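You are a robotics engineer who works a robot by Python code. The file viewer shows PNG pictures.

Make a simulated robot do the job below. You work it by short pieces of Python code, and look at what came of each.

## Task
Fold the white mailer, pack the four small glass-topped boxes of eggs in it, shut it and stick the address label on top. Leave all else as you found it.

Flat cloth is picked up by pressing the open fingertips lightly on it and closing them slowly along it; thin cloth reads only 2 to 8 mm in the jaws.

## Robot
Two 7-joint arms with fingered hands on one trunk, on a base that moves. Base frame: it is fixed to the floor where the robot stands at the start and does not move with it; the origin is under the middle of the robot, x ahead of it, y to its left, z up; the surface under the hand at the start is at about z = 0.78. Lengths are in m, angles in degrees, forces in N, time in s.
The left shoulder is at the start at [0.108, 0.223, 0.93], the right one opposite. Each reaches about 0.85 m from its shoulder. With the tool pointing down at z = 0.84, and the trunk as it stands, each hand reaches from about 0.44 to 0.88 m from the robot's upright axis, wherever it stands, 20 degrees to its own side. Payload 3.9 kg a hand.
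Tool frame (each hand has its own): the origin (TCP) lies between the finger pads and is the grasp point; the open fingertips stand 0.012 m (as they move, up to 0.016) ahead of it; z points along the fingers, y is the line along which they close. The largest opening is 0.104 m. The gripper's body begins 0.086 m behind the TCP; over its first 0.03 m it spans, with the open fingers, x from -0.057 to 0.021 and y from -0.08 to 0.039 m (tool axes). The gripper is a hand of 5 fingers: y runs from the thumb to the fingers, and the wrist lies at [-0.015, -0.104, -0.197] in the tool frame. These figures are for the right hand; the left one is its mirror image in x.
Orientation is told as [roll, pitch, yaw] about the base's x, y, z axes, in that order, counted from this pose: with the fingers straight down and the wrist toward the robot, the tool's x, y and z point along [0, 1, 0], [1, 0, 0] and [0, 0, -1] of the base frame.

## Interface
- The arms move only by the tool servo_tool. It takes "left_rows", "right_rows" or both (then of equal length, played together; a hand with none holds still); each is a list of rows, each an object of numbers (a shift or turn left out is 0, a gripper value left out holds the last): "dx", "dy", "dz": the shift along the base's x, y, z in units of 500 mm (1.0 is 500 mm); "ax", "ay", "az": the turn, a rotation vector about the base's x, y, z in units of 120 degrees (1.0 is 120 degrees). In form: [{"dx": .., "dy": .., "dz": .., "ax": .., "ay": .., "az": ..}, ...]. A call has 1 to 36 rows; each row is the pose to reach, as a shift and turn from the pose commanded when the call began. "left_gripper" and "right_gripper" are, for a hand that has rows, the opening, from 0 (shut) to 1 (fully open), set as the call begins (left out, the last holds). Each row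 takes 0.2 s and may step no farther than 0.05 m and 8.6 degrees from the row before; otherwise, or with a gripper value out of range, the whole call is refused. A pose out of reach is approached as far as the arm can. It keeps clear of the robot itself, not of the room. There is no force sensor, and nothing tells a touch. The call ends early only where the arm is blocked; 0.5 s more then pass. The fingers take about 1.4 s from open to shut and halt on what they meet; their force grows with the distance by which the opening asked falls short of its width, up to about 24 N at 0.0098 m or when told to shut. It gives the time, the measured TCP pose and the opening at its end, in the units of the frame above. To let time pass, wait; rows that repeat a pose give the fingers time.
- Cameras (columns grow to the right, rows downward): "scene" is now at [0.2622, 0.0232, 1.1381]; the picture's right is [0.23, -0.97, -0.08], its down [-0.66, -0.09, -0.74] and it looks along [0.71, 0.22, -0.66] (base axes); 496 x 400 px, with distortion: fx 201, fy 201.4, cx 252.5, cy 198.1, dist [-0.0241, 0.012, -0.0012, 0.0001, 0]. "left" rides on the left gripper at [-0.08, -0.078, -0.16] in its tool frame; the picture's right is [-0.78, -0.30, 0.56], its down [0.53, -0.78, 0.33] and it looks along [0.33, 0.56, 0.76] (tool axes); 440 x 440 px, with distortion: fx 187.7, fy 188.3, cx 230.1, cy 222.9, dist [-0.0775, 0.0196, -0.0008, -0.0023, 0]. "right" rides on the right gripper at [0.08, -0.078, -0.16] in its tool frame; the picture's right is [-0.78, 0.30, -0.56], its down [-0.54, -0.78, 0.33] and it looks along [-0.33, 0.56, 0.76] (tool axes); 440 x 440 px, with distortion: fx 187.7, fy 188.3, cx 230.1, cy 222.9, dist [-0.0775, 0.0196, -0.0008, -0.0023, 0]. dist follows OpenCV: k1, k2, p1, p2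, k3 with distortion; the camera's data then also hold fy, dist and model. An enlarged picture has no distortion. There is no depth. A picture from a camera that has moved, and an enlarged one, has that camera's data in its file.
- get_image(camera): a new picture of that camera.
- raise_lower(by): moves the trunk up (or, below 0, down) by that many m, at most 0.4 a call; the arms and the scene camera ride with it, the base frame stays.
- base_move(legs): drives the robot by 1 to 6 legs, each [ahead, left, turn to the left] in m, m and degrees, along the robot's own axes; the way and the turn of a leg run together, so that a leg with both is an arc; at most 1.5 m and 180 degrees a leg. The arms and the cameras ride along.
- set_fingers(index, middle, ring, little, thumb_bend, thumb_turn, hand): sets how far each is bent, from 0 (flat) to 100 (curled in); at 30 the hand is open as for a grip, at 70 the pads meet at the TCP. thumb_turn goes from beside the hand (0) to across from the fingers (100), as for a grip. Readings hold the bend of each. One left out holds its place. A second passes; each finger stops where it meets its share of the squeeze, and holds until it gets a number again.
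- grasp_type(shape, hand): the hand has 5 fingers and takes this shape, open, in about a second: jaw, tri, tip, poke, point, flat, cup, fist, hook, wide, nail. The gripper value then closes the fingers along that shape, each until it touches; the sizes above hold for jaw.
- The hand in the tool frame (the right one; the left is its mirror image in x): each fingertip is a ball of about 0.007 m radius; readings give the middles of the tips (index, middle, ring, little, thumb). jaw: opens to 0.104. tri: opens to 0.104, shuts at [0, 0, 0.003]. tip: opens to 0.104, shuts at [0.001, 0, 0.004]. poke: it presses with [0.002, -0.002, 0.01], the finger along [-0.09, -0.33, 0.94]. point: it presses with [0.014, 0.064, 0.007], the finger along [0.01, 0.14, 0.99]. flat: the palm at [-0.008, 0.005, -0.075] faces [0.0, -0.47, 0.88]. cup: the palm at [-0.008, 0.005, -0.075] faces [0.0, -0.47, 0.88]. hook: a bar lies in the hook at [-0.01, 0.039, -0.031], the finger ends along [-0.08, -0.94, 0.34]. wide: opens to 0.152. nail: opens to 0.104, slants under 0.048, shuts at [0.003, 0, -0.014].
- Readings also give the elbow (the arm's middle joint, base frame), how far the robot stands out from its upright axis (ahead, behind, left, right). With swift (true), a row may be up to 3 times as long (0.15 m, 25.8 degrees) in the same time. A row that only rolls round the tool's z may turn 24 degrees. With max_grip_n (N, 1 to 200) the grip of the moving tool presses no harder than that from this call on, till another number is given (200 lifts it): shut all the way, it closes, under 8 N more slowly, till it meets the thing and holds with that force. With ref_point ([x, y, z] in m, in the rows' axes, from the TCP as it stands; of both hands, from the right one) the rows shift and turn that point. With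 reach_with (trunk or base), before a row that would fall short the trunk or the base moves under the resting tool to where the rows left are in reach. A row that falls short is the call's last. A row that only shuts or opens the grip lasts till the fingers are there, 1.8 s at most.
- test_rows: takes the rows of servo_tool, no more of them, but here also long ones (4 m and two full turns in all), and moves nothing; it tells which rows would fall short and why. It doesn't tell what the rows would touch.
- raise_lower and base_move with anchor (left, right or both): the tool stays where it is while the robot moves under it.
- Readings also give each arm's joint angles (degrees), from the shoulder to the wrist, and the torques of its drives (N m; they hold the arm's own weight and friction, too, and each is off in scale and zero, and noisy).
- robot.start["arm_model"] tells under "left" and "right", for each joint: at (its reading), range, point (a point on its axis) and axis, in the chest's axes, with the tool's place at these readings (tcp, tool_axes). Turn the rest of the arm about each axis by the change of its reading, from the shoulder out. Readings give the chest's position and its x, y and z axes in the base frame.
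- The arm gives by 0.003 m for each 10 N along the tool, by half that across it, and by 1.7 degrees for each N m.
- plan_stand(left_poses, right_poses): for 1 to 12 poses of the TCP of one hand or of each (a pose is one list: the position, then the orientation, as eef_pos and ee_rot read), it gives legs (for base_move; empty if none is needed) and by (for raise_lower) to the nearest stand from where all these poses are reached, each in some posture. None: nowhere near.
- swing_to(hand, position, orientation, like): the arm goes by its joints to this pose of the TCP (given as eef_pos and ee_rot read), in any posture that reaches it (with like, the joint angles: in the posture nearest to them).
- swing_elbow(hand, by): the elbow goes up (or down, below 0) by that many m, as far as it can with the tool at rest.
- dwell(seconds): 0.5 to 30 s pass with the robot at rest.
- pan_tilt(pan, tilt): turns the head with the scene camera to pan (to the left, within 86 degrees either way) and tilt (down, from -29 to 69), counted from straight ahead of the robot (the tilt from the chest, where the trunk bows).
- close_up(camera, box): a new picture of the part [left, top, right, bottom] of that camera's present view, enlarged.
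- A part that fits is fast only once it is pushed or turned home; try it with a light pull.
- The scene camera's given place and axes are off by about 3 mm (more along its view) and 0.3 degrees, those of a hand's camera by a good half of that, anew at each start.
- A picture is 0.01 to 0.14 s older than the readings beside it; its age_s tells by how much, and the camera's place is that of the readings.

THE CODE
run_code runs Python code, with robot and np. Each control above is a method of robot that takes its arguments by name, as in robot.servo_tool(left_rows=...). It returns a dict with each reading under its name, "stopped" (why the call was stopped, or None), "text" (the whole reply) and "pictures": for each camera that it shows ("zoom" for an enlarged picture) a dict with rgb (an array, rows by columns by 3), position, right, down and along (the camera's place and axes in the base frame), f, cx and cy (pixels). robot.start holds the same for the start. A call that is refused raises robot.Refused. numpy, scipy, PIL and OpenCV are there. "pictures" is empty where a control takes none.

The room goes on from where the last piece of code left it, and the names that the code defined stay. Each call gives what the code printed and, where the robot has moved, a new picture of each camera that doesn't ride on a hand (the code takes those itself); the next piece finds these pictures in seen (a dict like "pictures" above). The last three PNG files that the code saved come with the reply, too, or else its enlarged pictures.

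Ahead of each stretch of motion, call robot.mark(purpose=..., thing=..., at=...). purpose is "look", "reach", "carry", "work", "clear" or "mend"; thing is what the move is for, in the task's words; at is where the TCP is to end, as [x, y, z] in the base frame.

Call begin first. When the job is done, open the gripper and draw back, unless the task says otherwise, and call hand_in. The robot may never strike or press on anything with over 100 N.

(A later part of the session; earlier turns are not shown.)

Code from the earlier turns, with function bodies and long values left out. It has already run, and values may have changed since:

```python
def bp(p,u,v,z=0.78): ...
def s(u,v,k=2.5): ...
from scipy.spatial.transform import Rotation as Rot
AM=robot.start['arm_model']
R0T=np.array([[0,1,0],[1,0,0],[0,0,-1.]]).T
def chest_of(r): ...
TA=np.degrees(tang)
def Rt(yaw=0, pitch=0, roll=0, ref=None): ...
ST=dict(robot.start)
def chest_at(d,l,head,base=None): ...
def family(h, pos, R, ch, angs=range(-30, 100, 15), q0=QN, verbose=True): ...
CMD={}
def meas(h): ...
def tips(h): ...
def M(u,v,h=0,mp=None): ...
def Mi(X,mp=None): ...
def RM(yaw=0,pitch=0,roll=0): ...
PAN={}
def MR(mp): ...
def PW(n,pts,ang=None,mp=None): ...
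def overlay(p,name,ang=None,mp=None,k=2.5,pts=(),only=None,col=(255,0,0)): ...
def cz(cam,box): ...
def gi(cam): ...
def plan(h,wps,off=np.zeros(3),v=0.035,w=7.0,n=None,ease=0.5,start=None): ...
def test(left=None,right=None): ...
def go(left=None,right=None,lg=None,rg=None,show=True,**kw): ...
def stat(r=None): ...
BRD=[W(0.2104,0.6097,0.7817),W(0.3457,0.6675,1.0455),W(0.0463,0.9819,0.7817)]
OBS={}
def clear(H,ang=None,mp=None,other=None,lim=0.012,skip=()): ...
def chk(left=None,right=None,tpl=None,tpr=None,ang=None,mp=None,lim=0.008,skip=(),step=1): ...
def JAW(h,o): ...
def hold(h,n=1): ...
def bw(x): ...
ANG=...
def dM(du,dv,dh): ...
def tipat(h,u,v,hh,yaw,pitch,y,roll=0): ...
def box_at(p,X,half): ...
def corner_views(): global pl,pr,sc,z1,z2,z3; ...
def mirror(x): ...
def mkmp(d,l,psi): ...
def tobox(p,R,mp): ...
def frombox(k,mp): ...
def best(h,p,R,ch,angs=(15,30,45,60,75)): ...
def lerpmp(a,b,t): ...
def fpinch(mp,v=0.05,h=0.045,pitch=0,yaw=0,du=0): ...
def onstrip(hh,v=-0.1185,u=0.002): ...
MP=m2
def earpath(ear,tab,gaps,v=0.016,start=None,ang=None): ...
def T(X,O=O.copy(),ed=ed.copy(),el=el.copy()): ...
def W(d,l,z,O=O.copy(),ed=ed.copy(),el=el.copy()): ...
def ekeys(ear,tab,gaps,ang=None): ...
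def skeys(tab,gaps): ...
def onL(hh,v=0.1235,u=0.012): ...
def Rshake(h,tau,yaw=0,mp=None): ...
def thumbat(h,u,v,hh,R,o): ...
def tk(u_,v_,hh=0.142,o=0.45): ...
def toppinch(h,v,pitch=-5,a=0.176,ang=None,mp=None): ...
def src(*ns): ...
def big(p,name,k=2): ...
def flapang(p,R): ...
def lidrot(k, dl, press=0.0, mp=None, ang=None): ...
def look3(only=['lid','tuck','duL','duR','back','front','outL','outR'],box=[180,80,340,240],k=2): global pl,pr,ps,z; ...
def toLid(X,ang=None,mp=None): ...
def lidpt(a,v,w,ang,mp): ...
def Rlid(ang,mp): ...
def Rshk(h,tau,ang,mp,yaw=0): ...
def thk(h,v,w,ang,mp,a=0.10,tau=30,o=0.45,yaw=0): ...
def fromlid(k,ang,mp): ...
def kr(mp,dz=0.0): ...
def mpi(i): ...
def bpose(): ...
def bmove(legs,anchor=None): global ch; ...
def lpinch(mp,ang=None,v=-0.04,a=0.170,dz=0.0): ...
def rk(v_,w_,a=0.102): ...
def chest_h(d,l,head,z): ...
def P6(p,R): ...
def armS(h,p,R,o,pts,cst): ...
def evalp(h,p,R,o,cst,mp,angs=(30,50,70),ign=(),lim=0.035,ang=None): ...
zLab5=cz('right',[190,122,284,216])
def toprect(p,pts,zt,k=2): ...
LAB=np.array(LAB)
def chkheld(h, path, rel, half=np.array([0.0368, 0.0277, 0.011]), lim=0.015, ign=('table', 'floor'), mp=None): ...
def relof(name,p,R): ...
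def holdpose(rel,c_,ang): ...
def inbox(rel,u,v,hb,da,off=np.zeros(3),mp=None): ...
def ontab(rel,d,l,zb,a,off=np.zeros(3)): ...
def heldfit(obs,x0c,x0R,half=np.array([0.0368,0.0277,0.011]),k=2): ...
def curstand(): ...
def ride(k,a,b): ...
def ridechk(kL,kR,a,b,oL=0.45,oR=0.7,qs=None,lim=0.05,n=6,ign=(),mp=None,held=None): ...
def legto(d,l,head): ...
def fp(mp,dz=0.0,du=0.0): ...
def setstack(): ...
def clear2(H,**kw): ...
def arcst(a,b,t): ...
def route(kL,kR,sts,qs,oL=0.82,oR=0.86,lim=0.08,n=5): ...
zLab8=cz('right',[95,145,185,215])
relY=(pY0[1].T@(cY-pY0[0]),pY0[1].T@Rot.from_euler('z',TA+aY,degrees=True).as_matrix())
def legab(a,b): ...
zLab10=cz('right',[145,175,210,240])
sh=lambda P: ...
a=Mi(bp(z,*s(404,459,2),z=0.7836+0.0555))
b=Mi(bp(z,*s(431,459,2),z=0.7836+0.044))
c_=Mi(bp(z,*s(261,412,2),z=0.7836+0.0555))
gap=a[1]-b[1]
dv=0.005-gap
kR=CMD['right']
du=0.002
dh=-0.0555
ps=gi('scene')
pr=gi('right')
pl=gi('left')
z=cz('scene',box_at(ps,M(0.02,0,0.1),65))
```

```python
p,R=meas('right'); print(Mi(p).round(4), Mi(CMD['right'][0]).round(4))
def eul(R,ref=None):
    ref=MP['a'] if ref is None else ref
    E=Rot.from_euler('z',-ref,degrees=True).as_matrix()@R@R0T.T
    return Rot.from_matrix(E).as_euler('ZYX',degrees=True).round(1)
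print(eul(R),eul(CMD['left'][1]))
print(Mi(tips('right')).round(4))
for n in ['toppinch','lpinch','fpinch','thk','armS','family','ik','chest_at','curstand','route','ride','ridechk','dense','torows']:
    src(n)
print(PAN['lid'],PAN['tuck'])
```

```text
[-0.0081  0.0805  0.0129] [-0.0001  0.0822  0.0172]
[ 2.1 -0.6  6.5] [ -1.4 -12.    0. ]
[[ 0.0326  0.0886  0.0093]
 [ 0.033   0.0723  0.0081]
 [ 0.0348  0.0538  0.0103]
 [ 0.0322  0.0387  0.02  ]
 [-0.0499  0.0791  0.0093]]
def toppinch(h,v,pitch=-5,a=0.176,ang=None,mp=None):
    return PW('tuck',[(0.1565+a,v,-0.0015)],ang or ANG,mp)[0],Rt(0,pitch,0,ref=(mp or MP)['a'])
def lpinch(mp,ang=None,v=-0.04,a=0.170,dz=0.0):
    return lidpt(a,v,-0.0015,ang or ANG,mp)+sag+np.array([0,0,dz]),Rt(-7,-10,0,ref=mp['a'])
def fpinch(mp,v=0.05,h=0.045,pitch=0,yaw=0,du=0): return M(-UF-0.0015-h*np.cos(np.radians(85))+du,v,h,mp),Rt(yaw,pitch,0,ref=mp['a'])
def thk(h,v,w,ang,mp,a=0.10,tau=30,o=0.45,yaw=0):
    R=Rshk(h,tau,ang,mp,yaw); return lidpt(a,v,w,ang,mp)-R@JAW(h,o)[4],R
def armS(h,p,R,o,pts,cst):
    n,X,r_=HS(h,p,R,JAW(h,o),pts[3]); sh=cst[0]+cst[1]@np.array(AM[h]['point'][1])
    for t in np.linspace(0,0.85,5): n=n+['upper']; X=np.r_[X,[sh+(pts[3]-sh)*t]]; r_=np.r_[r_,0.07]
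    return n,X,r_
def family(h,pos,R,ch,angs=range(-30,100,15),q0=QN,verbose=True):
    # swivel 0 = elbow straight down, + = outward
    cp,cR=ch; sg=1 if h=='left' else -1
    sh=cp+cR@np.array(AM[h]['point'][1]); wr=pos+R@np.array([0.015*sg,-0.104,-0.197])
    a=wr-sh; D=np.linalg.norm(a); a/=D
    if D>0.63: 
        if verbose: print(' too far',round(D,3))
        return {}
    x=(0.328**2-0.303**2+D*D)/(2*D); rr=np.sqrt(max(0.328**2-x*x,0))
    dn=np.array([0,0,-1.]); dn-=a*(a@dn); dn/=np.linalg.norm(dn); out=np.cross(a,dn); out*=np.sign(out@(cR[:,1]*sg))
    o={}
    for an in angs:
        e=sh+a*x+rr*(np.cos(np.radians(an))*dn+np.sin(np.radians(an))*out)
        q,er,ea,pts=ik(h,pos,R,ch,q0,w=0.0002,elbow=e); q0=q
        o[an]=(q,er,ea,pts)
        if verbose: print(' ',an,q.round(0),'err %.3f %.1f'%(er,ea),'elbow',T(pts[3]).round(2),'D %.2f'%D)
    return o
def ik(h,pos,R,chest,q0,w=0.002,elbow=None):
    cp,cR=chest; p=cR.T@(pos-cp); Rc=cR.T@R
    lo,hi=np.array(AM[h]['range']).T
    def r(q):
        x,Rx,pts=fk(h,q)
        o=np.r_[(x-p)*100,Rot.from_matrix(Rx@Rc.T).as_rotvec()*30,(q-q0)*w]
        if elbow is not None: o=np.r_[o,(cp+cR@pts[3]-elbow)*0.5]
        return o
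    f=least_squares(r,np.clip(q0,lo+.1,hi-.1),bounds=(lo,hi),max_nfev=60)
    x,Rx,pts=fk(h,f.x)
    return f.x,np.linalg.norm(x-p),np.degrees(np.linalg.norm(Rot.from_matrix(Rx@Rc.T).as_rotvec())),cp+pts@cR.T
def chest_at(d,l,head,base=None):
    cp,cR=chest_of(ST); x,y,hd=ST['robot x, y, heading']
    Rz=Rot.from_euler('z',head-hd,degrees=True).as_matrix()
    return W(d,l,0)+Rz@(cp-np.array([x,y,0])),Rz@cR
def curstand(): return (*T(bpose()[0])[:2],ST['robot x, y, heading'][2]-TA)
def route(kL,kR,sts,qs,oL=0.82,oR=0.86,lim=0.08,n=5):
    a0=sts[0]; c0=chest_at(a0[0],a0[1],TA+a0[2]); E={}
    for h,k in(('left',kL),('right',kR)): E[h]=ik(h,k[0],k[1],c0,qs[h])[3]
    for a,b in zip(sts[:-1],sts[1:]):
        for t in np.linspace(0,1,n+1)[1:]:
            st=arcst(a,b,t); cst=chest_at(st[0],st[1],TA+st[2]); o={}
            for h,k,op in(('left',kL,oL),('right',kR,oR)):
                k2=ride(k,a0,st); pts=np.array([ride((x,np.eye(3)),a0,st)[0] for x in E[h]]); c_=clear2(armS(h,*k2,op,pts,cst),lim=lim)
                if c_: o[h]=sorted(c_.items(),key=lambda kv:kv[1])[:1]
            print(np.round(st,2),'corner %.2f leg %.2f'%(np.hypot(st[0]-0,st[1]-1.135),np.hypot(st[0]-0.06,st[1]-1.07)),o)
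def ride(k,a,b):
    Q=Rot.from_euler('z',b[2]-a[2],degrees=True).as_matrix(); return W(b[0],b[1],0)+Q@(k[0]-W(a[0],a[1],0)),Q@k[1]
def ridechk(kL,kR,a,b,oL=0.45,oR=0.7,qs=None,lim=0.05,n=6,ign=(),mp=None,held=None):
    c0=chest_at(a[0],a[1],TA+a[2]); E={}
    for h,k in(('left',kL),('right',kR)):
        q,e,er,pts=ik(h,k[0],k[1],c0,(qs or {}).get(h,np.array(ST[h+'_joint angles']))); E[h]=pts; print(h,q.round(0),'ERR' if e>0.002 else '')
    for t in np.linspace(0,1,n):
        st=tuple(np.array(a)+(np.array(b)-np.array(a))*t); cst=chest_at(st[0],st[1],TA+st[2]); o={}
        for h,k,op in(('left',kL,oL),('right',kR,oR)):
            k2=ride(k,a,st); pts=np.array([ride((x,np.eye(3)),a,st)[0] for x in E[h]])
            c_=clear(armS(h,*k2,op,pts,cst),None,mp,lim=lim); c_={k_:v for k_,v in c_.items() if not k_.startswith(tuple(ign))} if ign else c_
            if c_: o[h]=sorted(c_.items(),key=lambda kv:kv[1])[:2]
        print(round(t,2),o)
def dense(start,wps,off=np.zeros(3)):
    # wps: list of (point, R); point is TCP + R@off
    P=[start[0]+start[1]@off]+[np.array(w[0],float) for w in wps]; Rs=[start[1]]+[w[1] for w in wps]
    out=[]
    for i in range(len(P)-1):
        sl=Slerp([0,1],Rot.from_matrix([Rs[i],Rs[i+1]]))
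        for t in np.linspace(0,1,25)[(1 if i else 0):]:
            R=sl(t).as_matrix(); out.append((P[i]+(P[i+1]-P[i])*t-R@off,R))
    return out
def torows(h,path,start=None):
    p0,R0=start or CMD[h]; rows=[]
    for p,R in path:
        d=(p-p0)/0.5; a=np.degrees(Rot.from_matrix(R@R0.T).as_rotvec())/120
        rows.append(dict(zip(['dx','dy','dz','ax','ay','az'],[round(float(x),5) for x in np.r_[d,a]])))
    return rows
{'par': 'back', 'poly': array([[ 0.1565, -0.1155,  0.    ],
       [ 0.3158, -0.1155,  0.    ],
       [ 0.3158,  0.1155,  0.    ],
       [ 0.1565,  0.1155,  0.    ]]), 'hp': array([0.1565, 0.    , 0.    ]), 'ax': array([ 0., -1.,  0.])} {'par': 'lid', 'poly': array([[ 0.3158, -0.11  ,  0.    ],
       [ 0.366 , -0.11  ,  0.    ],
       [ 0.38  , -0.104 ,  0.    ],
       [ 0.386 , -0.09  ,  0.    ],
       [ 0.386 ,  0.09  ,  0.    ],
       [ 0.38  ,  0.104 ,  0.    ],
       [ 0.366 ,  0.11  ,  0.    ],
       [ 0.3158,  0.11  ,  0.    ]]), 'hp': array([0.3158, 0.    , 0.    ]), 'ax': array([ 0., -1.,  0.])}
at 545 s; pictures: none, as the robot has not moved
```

```python
OBS['yellow']=(M(-0.008,0.074,0.011),np.array([0.0368,0.0277,0.011]),MP['a'])
print({h:np.round(AM[h]['range']).tolist() for h in AM})
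def tuckpose(th,pitch,yaw=0,v=0.01,s_=0.04,ang=None,mp=None,w=-0.0015):
    a=dict(ang or ANG); a['tuck']=th; mp=mp or MP
    p=PW('tuck',[(0.3158+s_,v,w)],a,mp)[0]
    # yaw is about the tuck's normal (tool y)
    R=Rt(0,pitch,0,ref=mp['a'])@Rot.from_euler('y',yaw,degrees=True).as_matrix()
    return p,R
seqA=[(0,-10),(5,-38),(25,-55),(55,-68),(80,-77),(108,-85)]
for h in('left','right'):
    for yw in(0,20,-20,35,-35):
        print(h,yw)
        for th,pt in seqA[::5]+seqA[2:3]:
            k=tuckpose(th,pt,yw); b=best(h,*k,chest_of(ST),angs=(15,30,45,60,75,90))
            print('  ',th,pt,eul(k[1]),{a:(v[0].round(0).astype(int).tolist()) for a,v in list(b.items())[::2]})
```

```text
{'left': [[-66.0, 170.0], [-23.0, 147.0], [-147.0, 147.0], [2.0, 144.0], [-164.0, 164.0], [-115.0, 115.0], [-172.0, 172.0]], 'right': [[-66.0, 170.0], [-23.0, 147.0], [-147.0, 147.0], [2.0, 144.0], [-164.0, 164.0], [-115.0, 115.0], [-172.0, 172.0]]}
left 0
   0 -10 [  0. -10.  -0.] {15: [51, 3, -19, 104, 10, -103, 15], 45: [61, 22, -40, 104, 30, -95, 37], 75: [83, 35, -70, 104, 47, -80, 56]}
   108 -85 [  0. -85.  -0.] {15: [4, 8, -21, 103, 38, 23, -35], 45: [19, 28, -47, 103, 78, 45, -59], 75: [43, 38, -81, 103, 97, 70, -60]}
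   25 -55 [  0. -55.  -0.] {15: [18, 9, -21, 123, -13, -46, 23], 45: [32, 31, -42, 123, -22, -55, 56], 75: [59, 44, -75, 123, -24, -65, 85]}
left 20
   0 -10 [  0. -10.  20.] {15: [50, -5, -25, 102, -13, -106, 3], 45: [63, 13, -46, 102, 11, -106, 27], 75: [83, 25, -72, 102, 34, -97, 50]}
   108 -85 [  0. -85.  20.] {15: [2, -8, -19, 99, 39, 32, -59], 45: [21, 19, -52, 99, 83, 63, -82], 75: [49, 28, -89, 99, 106, 92, -79]}
   25 -55 [  0. -55.  20.] {15: [21, 5, -33, 119, -44, -59, 30], 45: [38, 23, -54, 119, -39, -76, 52], 75: [64, 32, -83, 119, -28, -91, 74]}
left -20
   0 -10 [  0. -10. -20.] {15: [48, 9, -13, 104, 31, -95, 23], 45: [57, 29, -35, 104, 47, -79, 42], 75: [79, 43, -68, 104, 60, -60, 57]}
   108 -85 [ -0. -85. -20.] {15: [7, 14, -15, 99, -9, 24, 30], 45: [15, 29, -33, 99, 40, 29, -9], 75: [36, 43, -68, 99, 75, 50, -29]}
   25 -55 [  0. -55. -20.] {15: [17, 12, -11, 119, 28, -37, 5], 45: [26, 35, -31, 119, 3, -30, 50], 75: [51, 52, -65, 119, -25, -36, 99]}
left 35
   0 -10 [  0. -10.  35.] {15: [49, -9, -30, 98, -30, -104, -4], 45: [62, 7, -50, 98, -5, -111, 18], 75: [82, 17, -75, 98, 22, -107, 43]}
   108 -85 [  0. -85.  35.] {15: [16, 4, -42, 92, -109, -65, 91], 45: [33, 16, -66, 92, -89, -86, 87], 75: [54, 19, -95, 92, -68, -108, 92]}
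   25 -55 [  0. -55.  35.] {15: [24, 1, -39, 112, -62, -67, 32], 45: [42, 16, -60, 112, -50, -88, 47], 75: [66, 23, -87, 112, -32, -105, 66]}
left -35
   0 -10 [ -0. -10. -35.] {15: [45, 13, -9, 101, 46, -86, 26], 45: [53, 33, -32, 101, 60, -67, 41], 75: [75, 48, -67, 101, 72, -46, 52]}
   108 -85 [  0. -85. -35.] {15: [20, 33, -35, 91, 19, 36, 25], 45: [18, 30, -31, 91, 11, 35, 31], 75: [35, 43, -60, 91, 50, 45, 4]}
   25 -55 [ -0. -55. -35.] {15: [18, 14, -5, 112, 62, -37, -15], 45: [25, 36, -26, 112, 49, -16, 16], 75: [45, 53, -57, 112, -41, -13, 122]}
right 0
   0 -10 [  0. -10.  -0.] {15: [76, -8, -61, 77, 18, -103, 68], 45: [70, -12, -53, 77, 7, -105, 60], 75: [86, -4, -75, 77, 33, -98, 79]}
   108 -85 [  0. -85.  -0.] {15: [25, -14, -54, 71, -112, -66, 99], 45: [41, -7, -78, 71, -86, -85, 96], 75: [58, -7, -101, 71, -61, -102, 101]}
   25 -55 [  0. -55.  -0.] {15: [35, -16, -54, 91, -62, -76, 58], 45: [51, -7, -70, 91, -46, -91, 69], 75: [71, -3, -90, 91, -23, -103, 88]}
right 20
   0 -10 [  0. -10.  20.] {15: [55, -12, -37, 91, -1, -95, 56], 45: [65, -1, -52, 91, 15, -93, 72], 75: [84, 8, -75, 91, 35, -83, 92]}
   108 -85 [  0. -85.  20.] {15: [21, -4, -51, 82, -116, -46, 115], 45: [37, 4, -72, 82, -92, -64, 109], 75: [57, 6, -99, 82, -69, -86, 113]}
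   25 -55 [  0. -55.  20.] {15: [29, -8, -47, 102, -50, -56, 61], 45: [47, 4, -67, 102, -40, -73, 79], 75: [69, 8, -89, 102, -26, -86, 100]}
right -20
   0 -10 [  0. -10. -20.] {15: [80, -20, -62, 57, 8, -110, 55], 45: [75, -23, -54, 57, -4, -110, 49], 75: [88, -17, -75, 57, 26, -107, 64]}
   108 -85 [ -0. -85. -20.] {15: [39, -23, -66, 48, -97, -95, 92], 45: [45, -21, -78, 48, -83, -101, 92], 75: [57, -21, -101, 48, -55, -113, 97]}
   25 -55 [  0. -55. -20.] {15: [44, -23, -59, 73, -67, -93, 57], 45: [54, -19, -70, 73, -52, -102, 63], 75: [72, -16, -90, 73, -24, -114, 78]}
right 35
   0 -10 [  0. -10.  35.] {15: [48, -8, -33, 97, 5, -84, 60], 45: [61, 6, -51, 97, 19, -79, 80], 75: [80, 16, -76, 97, 32, -69, 102]}
   108 -85 [  0. -85.  35.] {15: [18, -2, -41, 85, 42, 29, -36], 45: [35, 10, -67, 85, 78, 49, -53], 75: [55, 13, -95, 85, 101, 71, -54]}
   25 -55 [  0. -55.  35.] {15: [26, -3, -42, 105, -38, -40, 62], 45: [44, 11, -63, 105, -38, -56, 88], 75: [67, 16, -88, 105, -31, -70, 111]}
right -35
   0 -10 [ -0. -10. -35.] {}
   108 -85 [  0. -85. -35.] {}
   25 -55 [ -0. -55. -35.] {}
at 545 s; pictures: none, as the robot has not moved
```

```python
overlay(z,'a.png',k=2,only=['lid','tuck','duL','duR','front','outL','outR'])
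offR=np.array([0.008,0.001,0.005])
k0=CMD['right']
kA=tuckpose(0,-10,0,v=0.012); RA=RM(7,-10,0); pA=kA[0]+offR
print(Mi(kA[0]))
wps=[(k0[0]+dM(0,0,0.04),k0[1]),(k0[0]+dM(-0.012,-0.008,0.085),RM(3,-3,5)),(M(-0.035,0.04,0.19)+offR,RM(5,-8,2)),(M(-0.045,0.02,0.285)+offR,RA),(M(-0.03,0.015,0.32)+offR,RA),(M(0.005,0.012,0.333)+offR,RA),(M(0.028,0.012,0.325)+offR,RA)]
pth=hold('right',2)+plan('right',wps,v=0.035)
print(len(pth))
chk(right=[(p-offR,R) for p,R in pth],tpr=JAW('right',0.82),lim=0.015)
test(right=pth)
```

```text
[0.0412 0.012  0.2692]
14
0 {'R': {'floor:index': 13, 'floor:indexT': 3, 'floor:middle': 12, 'floor:middleT': 1, 'floor:ring': 13, 'floor:ringT': 3, 'floor:thumb': 12, 'floor:thumbT': 0, 'table:indexT': 6, 'table:middleT': 4, 'table:ringT': 6, 'table:thumb': 15, 'table:thumbT': 3, 'blue:littleT': 15, 'red:ring': 12, 'red:little': 7, 'red:littleT': 15, 'yellow:index': 5, 'yellow:indexT': 6, 'yellow:middle': 9, 'yellow:middleT': 7, 'yellow:ring': 9, 'yellow:ringT': 8, 'yellow:little': 13, 'yellow:littleT': 10, 'yellow:thumb': 4, 'yellow:thumbT': 5}}
1 {'R': {'floor:index': 13, 'floor:indexT': 3, 'floor:middle': 12, 'floor:middleT': 1, 'floor:ring': 13, 'floor:ringT': 3, 'floor:thumb': 12, 'floor:thumbT': 0, 'table:indexT': 6, 'table:middleT': 4, 'table:ringT': 6, 'table:thumb': 15, 'table:thumbT': 3, 'blue:littleT': 15, 'red:ring': 12, 'red:little': 7, 'red:littleT': 15, 'yellow:index': 5, 'yellow:indexT': 6, 'yellow:middle': 9, 'yellow:middleT': 7, 'yellow:ring': 9, 'yellow:ringT': 8, 'yellow:little': 13, 'yellow:littleT': 10, 'yellow:thumb': 4, 'yellow:thumbT': 5}}
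2 {'R': {'red:little': 13, 'red:littleT': 15, 'yellow:index': 13, 'yellow:indexT': 7, 'yellow:middleT': 7, 'yellow:ringT': 9, 'yellow:thumb': 11, 'yellow:thumbT': 6}}
10 {'R': {'tuck:ringT': 14, 'hand:wrist': -1}}
11 {'R': {'hand:wrist': -13, 'hand:cam': 3}}
12 {'R': {'hand:wrist': -9, 'hand:cam': 7}}
13 {'R': {'hand:wrist': -2, 'hand:cam': 6}}
end q {'left': array([ 93.,  58., -64., 112.,  68., -78.,  42.]), 'right': array([ 94.,  -2., -74.,  80.,  42., -97.,  74.])}
every row is in reach
right fingertips at the last pose, as now bent (base frame): [[0.569, 0.162, 1.111], [0.568, 0.146, 1.111], [0.566, 0.128, 1.115], [0.561, 0.114, 1.127], [0.487, 0.163, 1.099]]
at 545 s; pictures: scene, a.png
```

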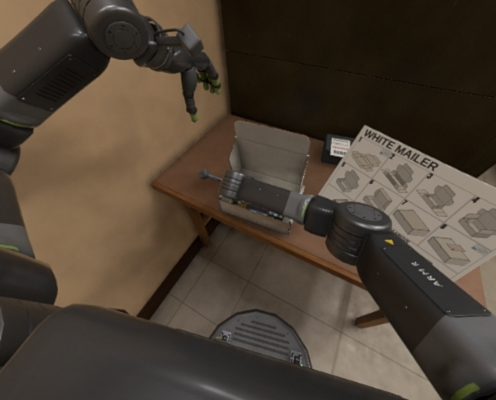

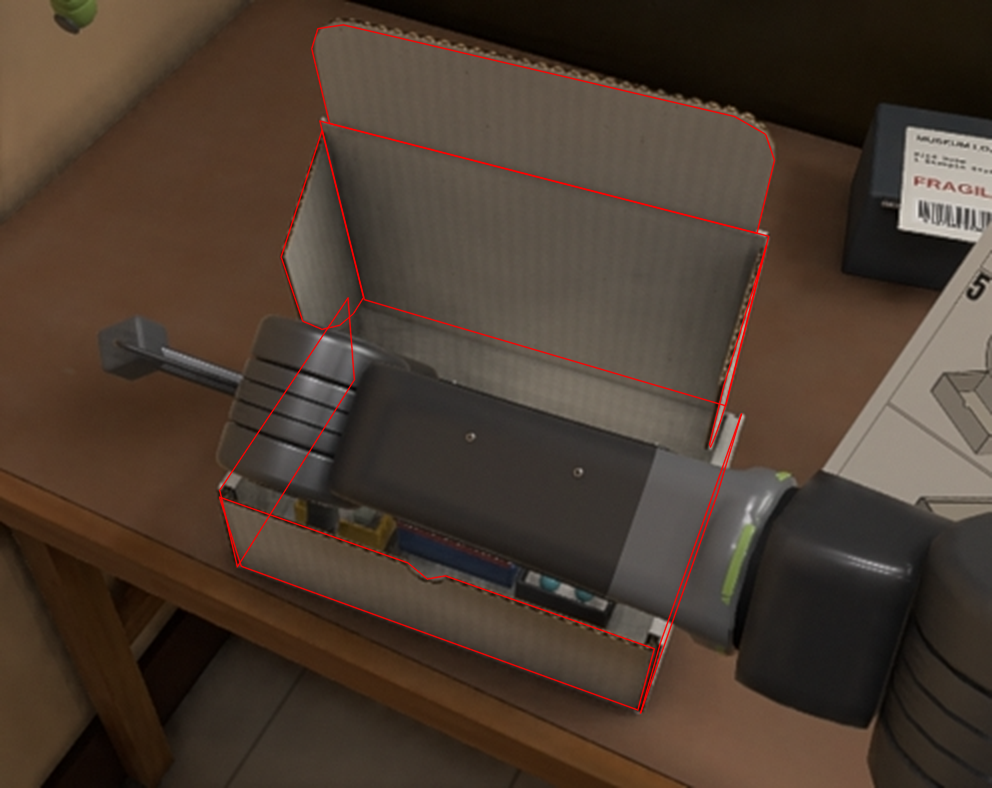

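```python
def backstop(yaw,pitch,roll,vi=0.02,h=0.045,o=0.82,gap=0.002,mp=None):
    mp=mp or MP; R=RM(yaw,pitch,roll); J=JAW('left',o)@R.T
    # put the most forward of index/thumb tips 'gap' from the back wall's outside
    Jm=J@MR(mp); i=0; uw=0.0815+0.003+h*np.tan(np.radians(3))
    du=min(Jm[0,0]-0.007,Jm[4,0]-0.008 if vi-Jm[0,1]+Jm[4,1]<0.125 else 9)
    return M(uw+gap-du,vi-Jm[0,1],h-Jm[0,2],mp),R
c0=chest_of(ST)
for yaw in(-90,-80,-70):
  for pitch,roll in((-10,-8),(-20,-8),(-20,-15),(0,-10)):
    k=backstop(yaw,pitch,roll,vi=0.02,h=0.055); wr=k[0]+k[1]@np.array([0.015,-0.104,-0.197])
    b=best('left',*k,c0,angs=(15,30,45,60,75))
    print(yaw,pitch,roll,'wrist',T(wr).round(2),'tips',Mi(k[0]+JAW('left',0.82)@k[1].T)[[0,4]].round(3).tolist())
    for a,v in list(b.items())[::2]:
        c_=clear(armS('left',*k,0.82,v[3],c0),ANG,MP,lim=0.03); c_={x:y for x,y in c_.items() if not x.endswith('T')}
        print('    ',a,v[0].round(0),T(v[3][3]).round(2),sorted(c_.items(),key=lambda kv:kv[1])[:4])
```

```text
-90 -10 -8 wrist [0.24 0.23 1.01] tips [[0.096, 0.02, 0.055], [0.102, 0.119, 0.038]]
-90 -20 -8 wrist [0.24 0.2  0.97] tips [[0.096, 0.02, 0.055], [0.102, 0.114, 0.021]]
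-90 -20 -15 wrist [0.27 0.2  0.96] tips [[0.096, 0.02, 0.055], [0.102, 0.114, 0.02]]
-90 0 -10 wrist [0.25 0.26 1.03] tips [[0.096, 0.02, 0.055], [0.102, 0.12, 0.055]]
-80 -10 -8 wrist [0.22 0.22 1.01] tips [[0.109, 0.02, 0.055], [0.097, 0.118, 0.038]]
-80 -20 -8 wrist [0.22 0.2  0.97] tips [[0.108, 0.02, 0.055], [0.097, 0.114, 0.021]]
-80 -20 -15 wrist [0.24 0.2  0.96] tips [[0.108, 0.02, 0.055], [0.097, 0.114, 0.02]]
-80 0 -10 wrist [0.24 0.25 1.03] tips [[0.109, 0.02, 0.055], [0.097, 0.12, 0.055]]
-70 -10 -8 wrist [0.21 0.23 1.01] tips [[0.125, 0.02, 0.055], [0.097, 0.115, 0.038]]
-70 -20 -8 wrist [0.19 0.2  0.97] tips [[0.124, 0.02, 0.055], [0.097, 0.111, 0.021]]
-70 -20 -15 wrist [0.22 0.2  0.96] tips [[0.124, 0.02, 0.055], [0.097, 0.11, 0.02]]
-70 0 -10 wrist [0.23 0.25 1.03] tips [[0.126, 0.02, 0.055], [0.097, 0.116, 0.055]]
at 545 s; pictures: none, as the robot has not moved
```

```python
for h in('left','right'): print(h,T(c0[0]+c0[1]@np.array(AM[h]['point'][1])).round(3))
k=backstop(-85,-20,-8,vi=0.02,h=0.06); family('left',*k,c0,angs=(15,45,75));
k=backstop(-45,-15,0,vi=0.08,h=0.06); family('left',*k,c0,angs=(15,45,75));
for st in[(-0.28,0.6,10),(-0.25,0.55,5),(-0.22,0.55,0),(-0.25,0.6,0),(-0.25,0.6,-10)]:
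    cs=chest_at(st[0],st[1],TA+st[2]); print(st)
    for yaw,pitch,roll in((-85,-20,-8),(-85,-10,-5)):
        k=backstop(yaw,pitch,roll,vi=0.025,h=0.06); b=best('left',*k,cs,angs=(15,30,45,60,75))
        for a,v in list(b.items())[::2]:
            c_=clear(armS('left',*k,0.82,v[3],cs),ANG,MP,lim=0.05); c_={x:y for x,y in c_.items() if not x.endswith('T') and not x.startswith(('table','floor'))}
            print('    ',yaw,pitch,a,v[0].round(0),T(v[3][3]).round(2),sorted(c_.items(),key=lambda kv:kv[1])[:3])
```

```text
left [-0.397  0.442  1.185]
right [-0.286  0.874  1.186]
 too far 0.701
  15 [ 43.  28. -27.  66.  77. -61. -53.] err 0.000 0.0 elbow [-0.23  0.25  0.98] D 0.55
  45 [ 44.  30. -31.  66.  80. -59. -52.] err 0.000 0.0 elbow [-0.24  0.24  0.98] D 0.55
  75 [ 52.  38. -52.  66.  96. -48. -52.] err 0.000 0.0 elbow [-0.24  0.21  1.02] D 0.55
(-0.28, 0.6, 10)
     -85 -20 15 [ 55.  25. -44.  47. 105. -85. -84.] [-0.07  0.21  1.01] [('back:thumb', 1), ('beL:thumb', 4), ('back:index', 5)]
     -85 -20 45 [ 52.  23. -36.  47.  98. -89. -83.] [-0.08  0.22  1.  ] [('back:thumb', 1), ('beL:thumb', 4), ('back:index', 5)]
     -85 -20 75 [ 62.  30. -67.  47. 125. -77. -87.] [-0.07  0.19  1.05] [('back:thumb', 1), ('beL:thumb', 4), ('back:index', 5)]
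     -85 -10 15 [ 54.  27. -45.  59.  96. -82. -74.] [-0.08  0.2   1.02] [('back:thumb', 1), ('lid:thumb', 3), ('beL:thumb', 4)]
     -85 -10 45 [ 51.  24. -36.  59.  88. -87. -74.] [-0.08  0.21  1.  ] [('back:thumb', 1), ('lid:thumb', 3), ('beL:thumb', 4)]
     -85 -10 75 [ 64.  33. -69.  59. 115. -72. -77.] [-0.07  0.17  1.06] [('back:thumb', 1), ('lid:thumb', 3), ('beL:thumb', 4)]
(-0.25, 0.55, 5)
     -85 -20 15 [ 42.  33. -37.  71. 102. -78. -71.] [-0.07  0.14  0.98] [('back:thumb', 1), ('beL:thumb', 4), ('back:index', 5)]
     -85 -20 45 [ 39.  30. -30.  71.  97. -82. -70.] [-0.07  0.16  0.96] [('back:thumb', 1), ('beL:thumb', 4), ('back:index', 5)]
     -85 -20 75 [ 54.  41. -64.  71. 122. -66. -76.] [-0.06  0.11  1.03] [('back:thumb', 1), ('beL:thumb', 4), ('back:index', 5)]
     -85 -10 15 [ 43.  33. -38.  79.  91. -79. -61.] [-0.07  0.14  0.98] [('back:thumb', 1), ('lid:thumb', 3), ('beL:thumb', 4)]
     -85 -10 45 [ 40.  30. -31.  79.  86. -83. -61.] [-0.07  0.15  0.97] [('back:thumb', 1), ('lid:thumb', 3), ('beL:thumb', 4)]
     -85 -10 75 [ 57.  42. -65.  79. 109. -64. -64.] [-0.05  0.1   1.05] [('back:thumb', 1), ('lid:thumb', 3), ('beL:thumb', 4)]
(-0.22, 0.55, 0)
     -85 -20 15 [ 28.  39. -25.  85.  99. -78. -66.] [-0.07  0.13  0.96] [('back:thumb', 1), ('beL:thumb', 4), ('back:index', 5)]
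     -85 -20 45 [ 26.  36. -19.  85.  95. -82. -66.] [-0.07  0.14  0.95] [('back:thumb', 1), ('beL:thumb', 4), ('back:index', 5)]
     -85 -20 75 [ 40.  50. -50.  85. 117. -64. -71.] [-0.05  0.08  1.02] [('back:thumb', 1), ('beL:thumb', 4), ('back:index', 5)]
     -85 -10 15 [ 28.  35. -20.  92.  84. -84. -57.] [-0.06  0.14  0.95] [('back:thumb', 1), ('lid:thumb', 3), ('beL:thumb', 4)]
     -85 -10 45 [ 28.  36. -21.  92.  85. -83. -57.] [-0.06  0.14  0.95] [('back:thumb', 1), ('lid:thumb', 3), ('beL:thumb', 4)]
     -85 -10 75 [ 46.  52. -55.  92. 106. -61. -59.] [-0.04  0.08  1.04] [('back:thumb', 1), ('lid:thumb', 3), ('beL:thumb', 4)]
(-0.25, 0.6, 0)
     -85 -20 15 [ 30.  29.  -6.  72.  86. -96. -73.] [-0.07  0.22  0.94] [('back:thumb', 1), ('beL:thumb', 4), ('back:index', 5)]
     -85 -20 45 [ 32.  36. -19.  72.  97. -88. -73.] [-0.08  0.19  0.96] [('back:thumb', 1), ('beL:thumb', 4), ('back:index', 5)]
     -85 -20 75 [ 46.  50. -52.  72. 122. -71. -80.] [-0.07  0.14  1.03] [('back:thumb', 1), ('beL:thumb', 4), ('back:index', 5)]
     -85 -10 15 [ 31.  32. -12.  81.  82. -93. -66.] [-0.08  0.2   0.95] [('back:thumb', 1), ('lid:thumb', 3), ('beL:thumb', 4)]
     -85 -10 45 [ 33.  37. -20.  81.  88. -87. -65.] [-0.08  0.18  0.97] [('back:thumb', 1), ('lid:thumb', 3), ('beL:thumb', 4)]
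     -85 -10 75 [ 48.  52. -54.  81. 111. -68. -68.] [-0.07  0.13  1.05] [('back:thumb', 1), ('lid:thumb', 3), ('beL:thumb', 4)]
(-0.25, 0.6, -10)
     -85 -20 15 [ 16.  46.  -6.  82. 102. -84. -72.] [-0.08  0.17  0.97] [('back:thumb', 1), ('beL:thumb', 4), ('back:index', 5)]
     -85 -20 45 [ 16.  41.   0.  82.  97. -88. -71.] [-0.08  0.18  0.95] [('back:thumb', 1), ('beL:thumb', 4), ('back:index', 5)]
     -85 -20 75 [ 22.  59. -28.  82. 119. -70. -77.] [-0.07  0.13  1.02] [('back:thumb', 1), ('beL:thumb', 4), ('back:index', 5)]
     -85 -10 15 [ 17.  47.  -7.  90.  92. -83. -63.] [-0.07  0.16  0.97] [('back:thumb', 1), ('lid:thumb', 3), ('beL:thumb', 4)]
     -85 -10 45 [ 16.  42.  -1.  90.  87. -89. -63.] [-0.07  0.18  0.95] [('back:thumb', 1), ('lid:thumb', 3), ('beL:thumb', 4)]
     -85 -10 75 [ 25.  62. -30.  90. 109. -67. -66.] [-0.06  0.12  1.04] [('back:thumb', 1), ('lid:thumb', 3), ('beL:thumb', 4)]
at 545 s; pictures: none, as the robot has not moved
```

```python
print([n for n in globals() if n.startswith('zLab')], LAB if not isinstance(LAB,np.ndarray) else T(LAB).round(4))
big(zLab5,'a.png',2); big(zLab8,'b.png',2); big(zLab10,'c.png',2)
for n in['zLab5','zLab7','zLab8','zLab9','zLab10']: print(n,T(globals()[n]['position']).round(2))
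print(BRD if not isinstance(BRD,np.ndarray) else T(BRD).round(3))
```

```text
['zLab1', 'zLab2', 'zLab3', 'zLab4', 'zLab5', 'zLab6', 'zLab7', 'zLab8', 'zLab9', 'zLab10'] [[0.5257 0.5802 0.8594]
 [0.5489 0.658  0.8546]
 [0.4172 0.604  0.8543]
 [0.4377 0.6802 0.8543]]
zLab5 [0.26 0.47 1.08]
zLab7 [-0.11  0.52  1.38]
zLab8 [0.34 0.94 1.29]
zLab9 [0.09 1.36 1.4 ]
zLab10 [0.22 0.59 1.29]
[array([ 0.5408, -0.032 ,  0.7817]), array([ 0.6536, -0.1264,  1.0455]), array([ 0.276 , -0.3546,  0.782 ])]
at 545 s; pictures: a.png, b.png, c.png
```

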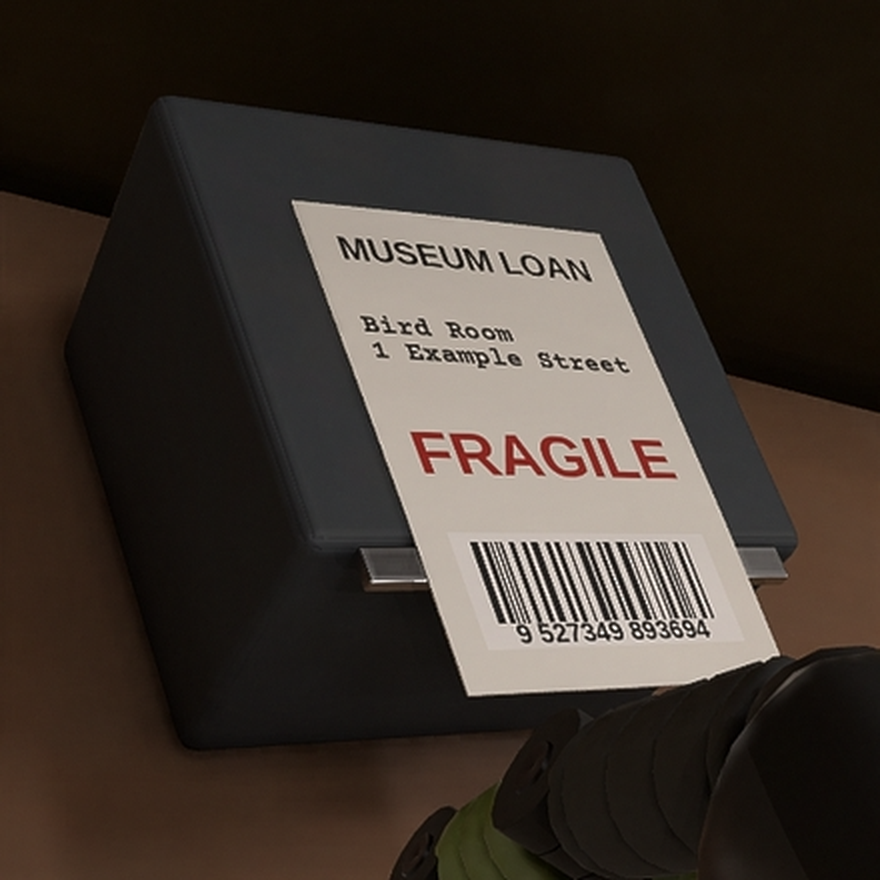

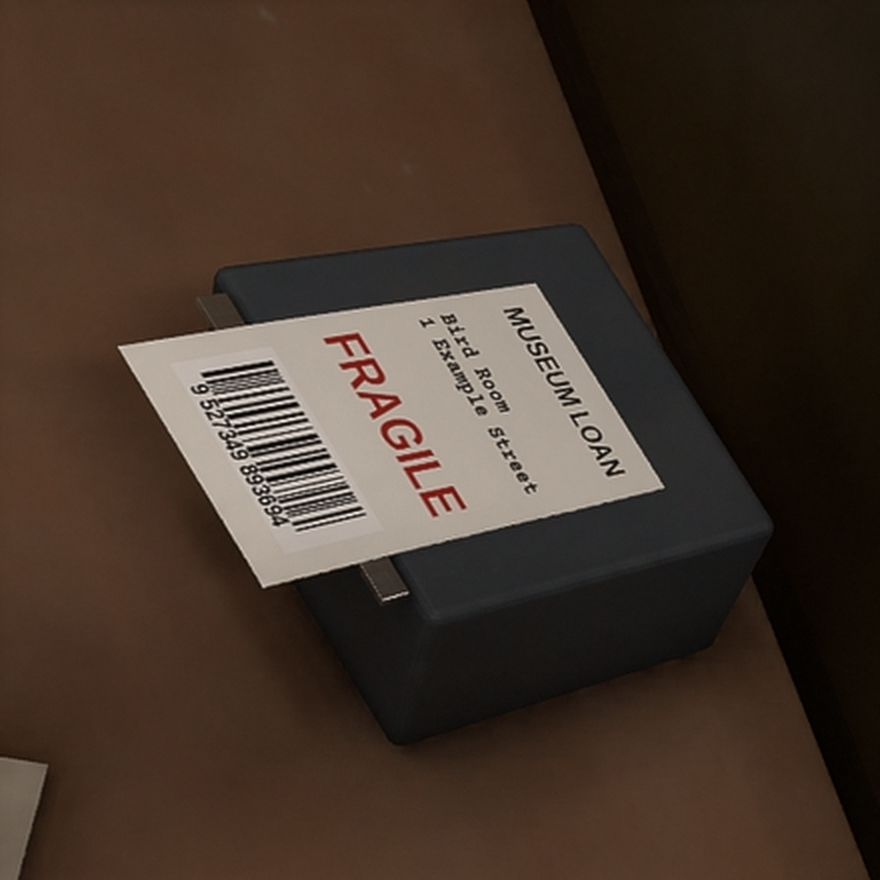

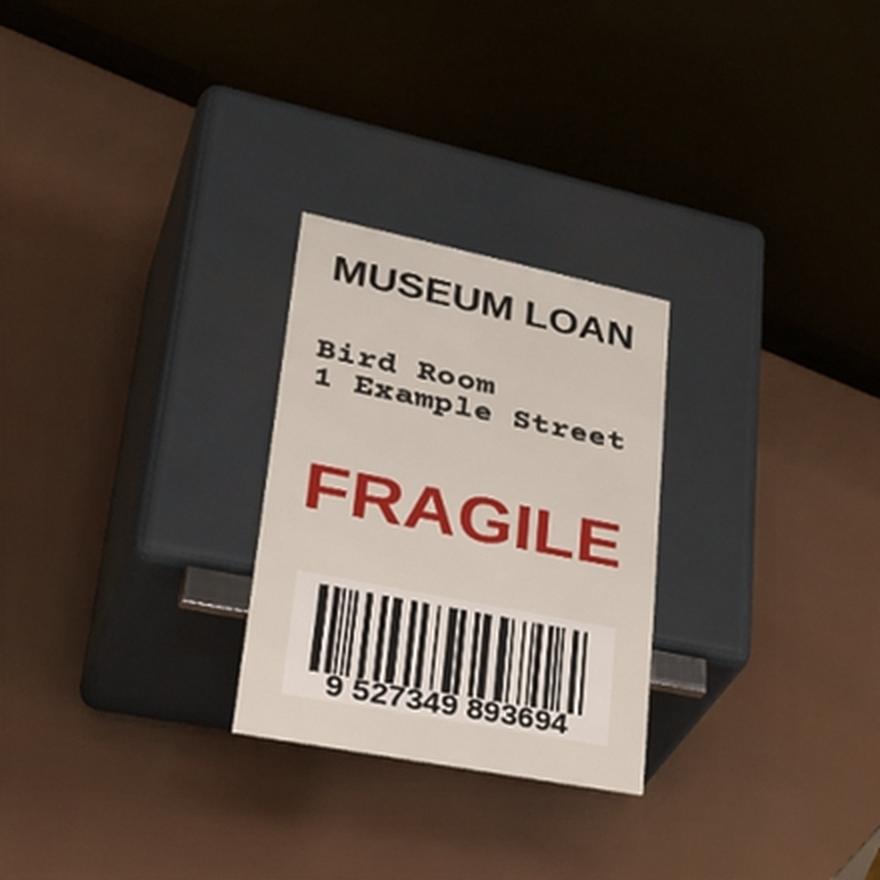

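```python
def angs_(phi,th,base=None):
    a=dict(base or ANG); a['lid']=180-a['back']-phi; a['tuck']=th; return a
def thumbpose(phi,th,s_,pitch,o,v=0.045,yaw=0,mp=None,gap=0.0,roll=0):
    mp=mp or MP; a=angs_(phi,th); R=RM(yaw,pitch,roll)
    c_=PW('tuck',[(0.3158+s_,v,-0.003-0.0075-gap)],a,mp)[0]
    return c_-R@JAW('right',o)[4],R
def fingpose(phi,b_,pitch,o,v=0.045,yaw=0,mp=None,gap=0.0,roll=0):
    mp=mp or MP; a=angs_(phi,90); R=RM(yaw,pitch,roll)
    c_=PW('lid',[(0.3158-b_,v,-0.003-0.007-gap)],a,mp)[0]
    return c_-R@JAW('right',o)[0],R
# which side is the outer face? w sign check
print(Mi(PW('lid',[(0.25,0,-0.003)],angs_(0,90))),Mi(PW('lid',[(0.25,0,0)],angs_(0,90))))
seqB=[(77,52,0.052,0),(66,58,0.051,0),(55,66,0.049,-3),(46,84,0.046,-12),(38,100,0.044,-22),(30,103,0.043,-30),(22,103,0.042,-36)]
o=0.6
for phi,th,s_,pt in seqB:
    k=thumbpose(phi,th,s_,pt,o); a=angs_(phi,th); J=k[0]+JAW('right',o)@k[1].T
    L_=toLid(J[0],a); print(phi,th,'thumb',Mi(J[4]).round(3),'index in lid: behind crease %.3f gap %.3f'%(0.3158-L_[0],-L_[2]-0.010),'tip',Mi(PW('tuck',[(0.386,0,-0.003)],a)[0]).round(3))
def labpose(head=-20,tilt=0,p=None):
    R=Rt(head,-90+0,0)@Rot.from_euler('z',180,degrees=True).as_matrix()
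    ax=np.cross([0,0,1],R[:,2]); R=Rot.from_rotvec(ax*np.radians(tilt)).as_matrix()@R
    return (W(0.436,0.625,0.855) if p is None else p),R
kLb=labpose(); print(kLb[1].round(2), T(kLb[0]+kLb[1]@np.array([0.015,-0.104,-0.197])))
for st in[(-0.28,0.6,10),(-0.25,0.58,5),(-0.25,0.62,0),(-0.22,0.58,5),(-0.27,0.58,0),(-0.25,0.58,15)]:
    cs=chest_at(st[0],st[1],TA+st[2]); print(st)
    for nm,h,k in(('A0','right',tuckpose(0,-10,0)),('A1','right',tuckpose(105,-85,0)),('A1y','right',tuckpose(105,-85,20)),('B0','right',thumbpose(*seqB[0],o)),('B1','right',thumbpose(*seqB[-1],o)),('stop','left',backstop(-85,-20,-8,vi=0.025,h=0.06)),('lab','left',kLb)):
        b=best(h,*k,cs,angs=(30,60)); print('   ',nm,{a:(v[0].round(0).astype(int).tolist(),T(v[3][3]).round(2).tolist()) for a,v in b.items()})
```

```text
[[-0.0081  0.      0.0779]] [[-0.0081  0.      0.0749]]
77 52 thumb [0.007 0.045 0.262] index in lid: behind crease -0.022 gap 0.031 tip [-0.013  0.     0.263]
66 58 thumb [-0.028  0.045  0.238] index in lid: behind crease -0.004 gap 0.023 tip [-0.048  0.     0.233]
55 66 thumb [-0.056  0.045  0.206] index in lid: behind crease 0.012 gap 0.015 tip [-0.075  0.     0.195]
46 84 thumb [-0.068  0.045  0.169] index in lid: behind crease 0.027 gap 0.010 tip [-0.082  0.     0.149]
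38 100 thumb [-0.07   0.045  0.139] index in lid: behind crease 0.037 gap 0.011 tip [-0.076 -0.     0.112]
30 103 thumb [-0.075  0.045  0.116] index in lid: behind crease 0.039 gap 0.012 tip [-0.076  0.     0.088]
22 103 thumb [-0.079  0.045  0.095] index in lid: behind crease 0.041 gap 0.012 tip [-0.076  0.     0.066]
[[-0.6 -0.   0.8]
 [-0.8  0.  -0.6]
 [ 0.  -1.  -0. ]] [0.2458 0.5717 0.959 ]
(-0.28, 0.6, 10)
    A0 {30: ([77, -2, -68, 101, 26, -115, 79], [0.08, 0.73, 1.11]), 60: ([77, -2, -68, 101, 26, -115, 79], [0.08, 0.73, 1.11])}
    A1 {30: ([14, -5, -64, 92, -111, -68, 91], [-0.15, 0.76, 0.87]), 60: ([37, 1, -88, 92, -87, -92, 87], [-0.04, 0.77, 0.92])}
    A1y {30: ([4, -1, -50, 101, 55, 38, -66], [-0.2, 0.79, 0.86]), 60: ([22, 10, -71, 101, 80, 60, -78], [-0.1, 0.83, 0.88])}
    B0 {30: ([75, -10, -61, 87, 28, -114, 72], [0.07, 0.69, 1.1]), 60: ([78, -9, -64, 87, 32, -112, 76], [0.08, 0.69, 1.12])}
    B1 {30: ([30, -9, -81, 102, -48, -103, 70], [-0.09, 0.72, 0.9]), 60: ([48, -8, -95, 102, -28, -115, 87], [-0.01, 0.71, 0.96])}
    stop {30: ([55, 26, -47, 47, 108, -84, -84], [-0.07, 0.21, 1.02]), 60: ([57, 27, -52, 47, 112, -82, -85], [-0.07, 0.2, 1.02])}
    lab {}
(-0.25, 0.58, 5)
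    A0 {30: ([80, -4, -73, 105, 32, -115, 85], [0.1, 0.73, 1.13]), 60: ([80, -4, -73, 105, 32, -115, 85], [0.1, 0.73, 1.13])}
    A1 {30: ([14, -3, -71, 96, -110, -69, 89], [-0.14, 0.76, 0.87]), 60: ([42, 0, -99, 96, -83, -100, 86], [-0.01, 0.76, 0.93])}
    A1y {30: ([-3, -2, -50, 105, 46, 34, -60], [-0.23, 0.78, 0.86]), 60: ([14, 8, -68, 105, 73, 52, -76], [-0.13, 0.82, 0.87])}
    B0 {30: ([77, -11, -65, 92, 33, -115, 77], [0.09, 0.69, 1.11]), 60: ([77, -11, -65, 92, 33, -115, 77], [0.09, 0.69, 1.11])}
    B1 {30: ([25, -9, -85, 106, -52, -102, 68], [-0.09, 0.72, 0.89]), 60: ([43, -10, -97, 106, -34, -115, 82], [-0.01, 0.71, 0.94])}
    stop {30: ([42, 35, -36, 69, 104, -81, -74], [-0.08, 0.16, 0.98]), 60: ([45, 38, -44, 68, 110, -77, -75], [-0.07, 0.15, 1.0])}
    lab {}
(-0.25, 0.62, 0)
    A0 {30: ([70, -19, -65, 94, 14, -115, 70], [0.05, 0.72, 1.08]), 60: ([74, -17, -69, 94, 21, -113, 75], [0.07, 0.73, 1.1])}
    A1 {30: ([21, -10, -80, 85, -104, -75, 90], [-0.12, 0.77, 0.89]), 60: ([40, -10, -99, 85, -82, -96, 89], [-0.03, 0.77, 0.93])}
    A1y {30: ([10, -3, -65, 96, 61, 44, -70], [-0.18, 0.8, 0.86]), 60: ([37, 2, -93, 96, 92, 73, -78], [-0.04, 0.83, 0.92])}
    B0 {30: ([77, -23, -66, 79, 30, -110, 73], [0.06, 0.7, 1.12]), 60: ([79, -23, -67, 79, 31, -109, 74], [0.06, 0.7, 1.13])}
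    B1 {30: ([27, -18, -89, 95, -49, -100, 71], [-0.1, 0.72, 0.91]), 60: ([46, -19, -101, 95, -27, -112, 87], [-0.02, 0.72, 0.97])}
    stop {30: ([33, 37, -17, 70, 97, -90, -76], [-0.08, 0.2, 0.97]), 60: ([37, 44, -32, 70, 109, -81, -78], [-0.08, 0.17, 1.0])}
    lab {30: ([34, -17, -8, 64, -4, -46, 172], [-0.05, 0.49, 0.93]), 60: ([34, -17, -8, 64, -4, -46, 172], [-0.05, 0.49, 0.93])}
(-0.22, 0.58, 5)
    A0 {30: ([87, -4, -78, 109, 41, -115, 96], [0.14, 0.73, 1.16]), 60: ([87, -4, -78, 109, 41, -115, 96], [0.14, 0.73, 1.16])}
    A1 {30: ([11, -2, -74, 98, -111, -72, 87], [-0.12, 0.76, 0.86]), 60: ([41, -1, -102, 98, -85, -103, 82], [0.02, 0.76, 0.93])}
    A1y {30: ([-5, 0, -54, 107, 47, 37, -64], [-0.21, 0.79, 0.86]), 60: ([16, 10, -75, 107, 75, 58, -80], [-0.09, 0.83, 0.87])}
    B0 {30: ([82, -10, -71, 96, 42, -115, 87], [0.13, 0.7, 1.14]), 60: ([82, -10, -71, 96, 42, -115, 87], [0.13, 0.7, 1.14])}
    B1 {30: ([21, -10, -88, 107, -56, -104, 67], [-0.08, 0.71, 0.89]), 60: ([35, -11, -96, 107, -43, -115, 76], [-0.02, 0.7, 0.92])}
    stop {30: ([38, 40, -39, 77, 108, -77, -72], [-0.07, 0.14, 0.99]), 60: ([39, 41, -40, 77, 109, -76, -73], [-0.07, 0.14, 0.99])}
    lab {}
(-0.27, 0.58, 0)
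    A0 {30: ([78, -8, -70, 99, 28, -111, 77], [0.06, 0.74, 1.11]), 60: ([74, -10, -67, 99, 23, -113, 74], [0.06, 0.73, 1.1])}
    A1 {30: ([24, -3, -80, 92, -100, -75, 90], [-0.12, 0.76, 0.89]), 60: ([43, -3, -99, 92, -81, -95, 90], [-0.04, 0.77, 0.94])}
    A1y {30: ([9, 1, -59, 100, 60, 39, -66], [-0.2, 0.79, 0.86]), 60: ([26, 8, -78, 100, 82, 58, -75], [-0.11, 0.83, 0.89])}
    B0 {30: ([69, -20, -57, 85, 19, -114, 63], [0.03, 0.67, 1.08]), 60: ([78, -16, -65, 85, 33, -110, 72], [0.05, 0.7, 1.12])}
    B1 {30: ([25, -11, -84, 103, -50, -96, 67], [-0.12, 0.72, 0.9]), 60: ([49, -12, -100, 103, -26, -112, 87], [-0.02, 0.72, 0.97])}
    stop {30: ([41, 40, -37, 68, 108, -78, -75], [-0.07, 0.15, 1.0]), 60: ([42, 41, -39, 68, 110, -77, -76], [-0.07, 0.15, 1.0])}
    lab {}
(-0.25, 0.58, 15)
    A0 {30: ([89, 8, -79, 112, 44, -115, 99], [0.15, 0.73, 1.17]), 60: ([89, 8, -79, 112, 44, -115, 99], [0.15, 0.73, 1.17])}
    A1 {30: ([15, 3, -70, 100, -107, -77, 84], [-0.1, 0.77, 0.87]), 60: ([45, 6, -100, 100, -81, -109, 82], [0.04, 0.74, 0.94])}
    A1y {30: ([-11, -4, -40, 109, 35, 32, -55], [-0.24, 0.77, 0.86]), 60: ([8, 12, -61, 109, 70, 54, -79], [-0.12, 0.83, 0.87])}
    B0 {30: ([83, 1, -71, 99, 45, -115, 90], [0.14, 0.69, 1.15]), 60: ([83, 1, -71, 99, 45, -115, 90], [0.14, 0.69, 1.15])}
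    B1 {30: ([22, -6, -80, 109, -57, -105, 66], [-0.07, 0.71, 0.88]), 60: ([34, -4, -88, 109, -46, -115, 74], [-0.02, 0.7, 0.91])}
    stop {30: ([54, 23, -50, 54, 107, -82, -80], [-0.08, 0.18, 1.01]), 60: ([56, 24, -55, 54, 112, -79, -81], [-0.07, 0.18, 1.02])}
    lab {}
at 545 s; pictures: none, as the robot has not moved
```

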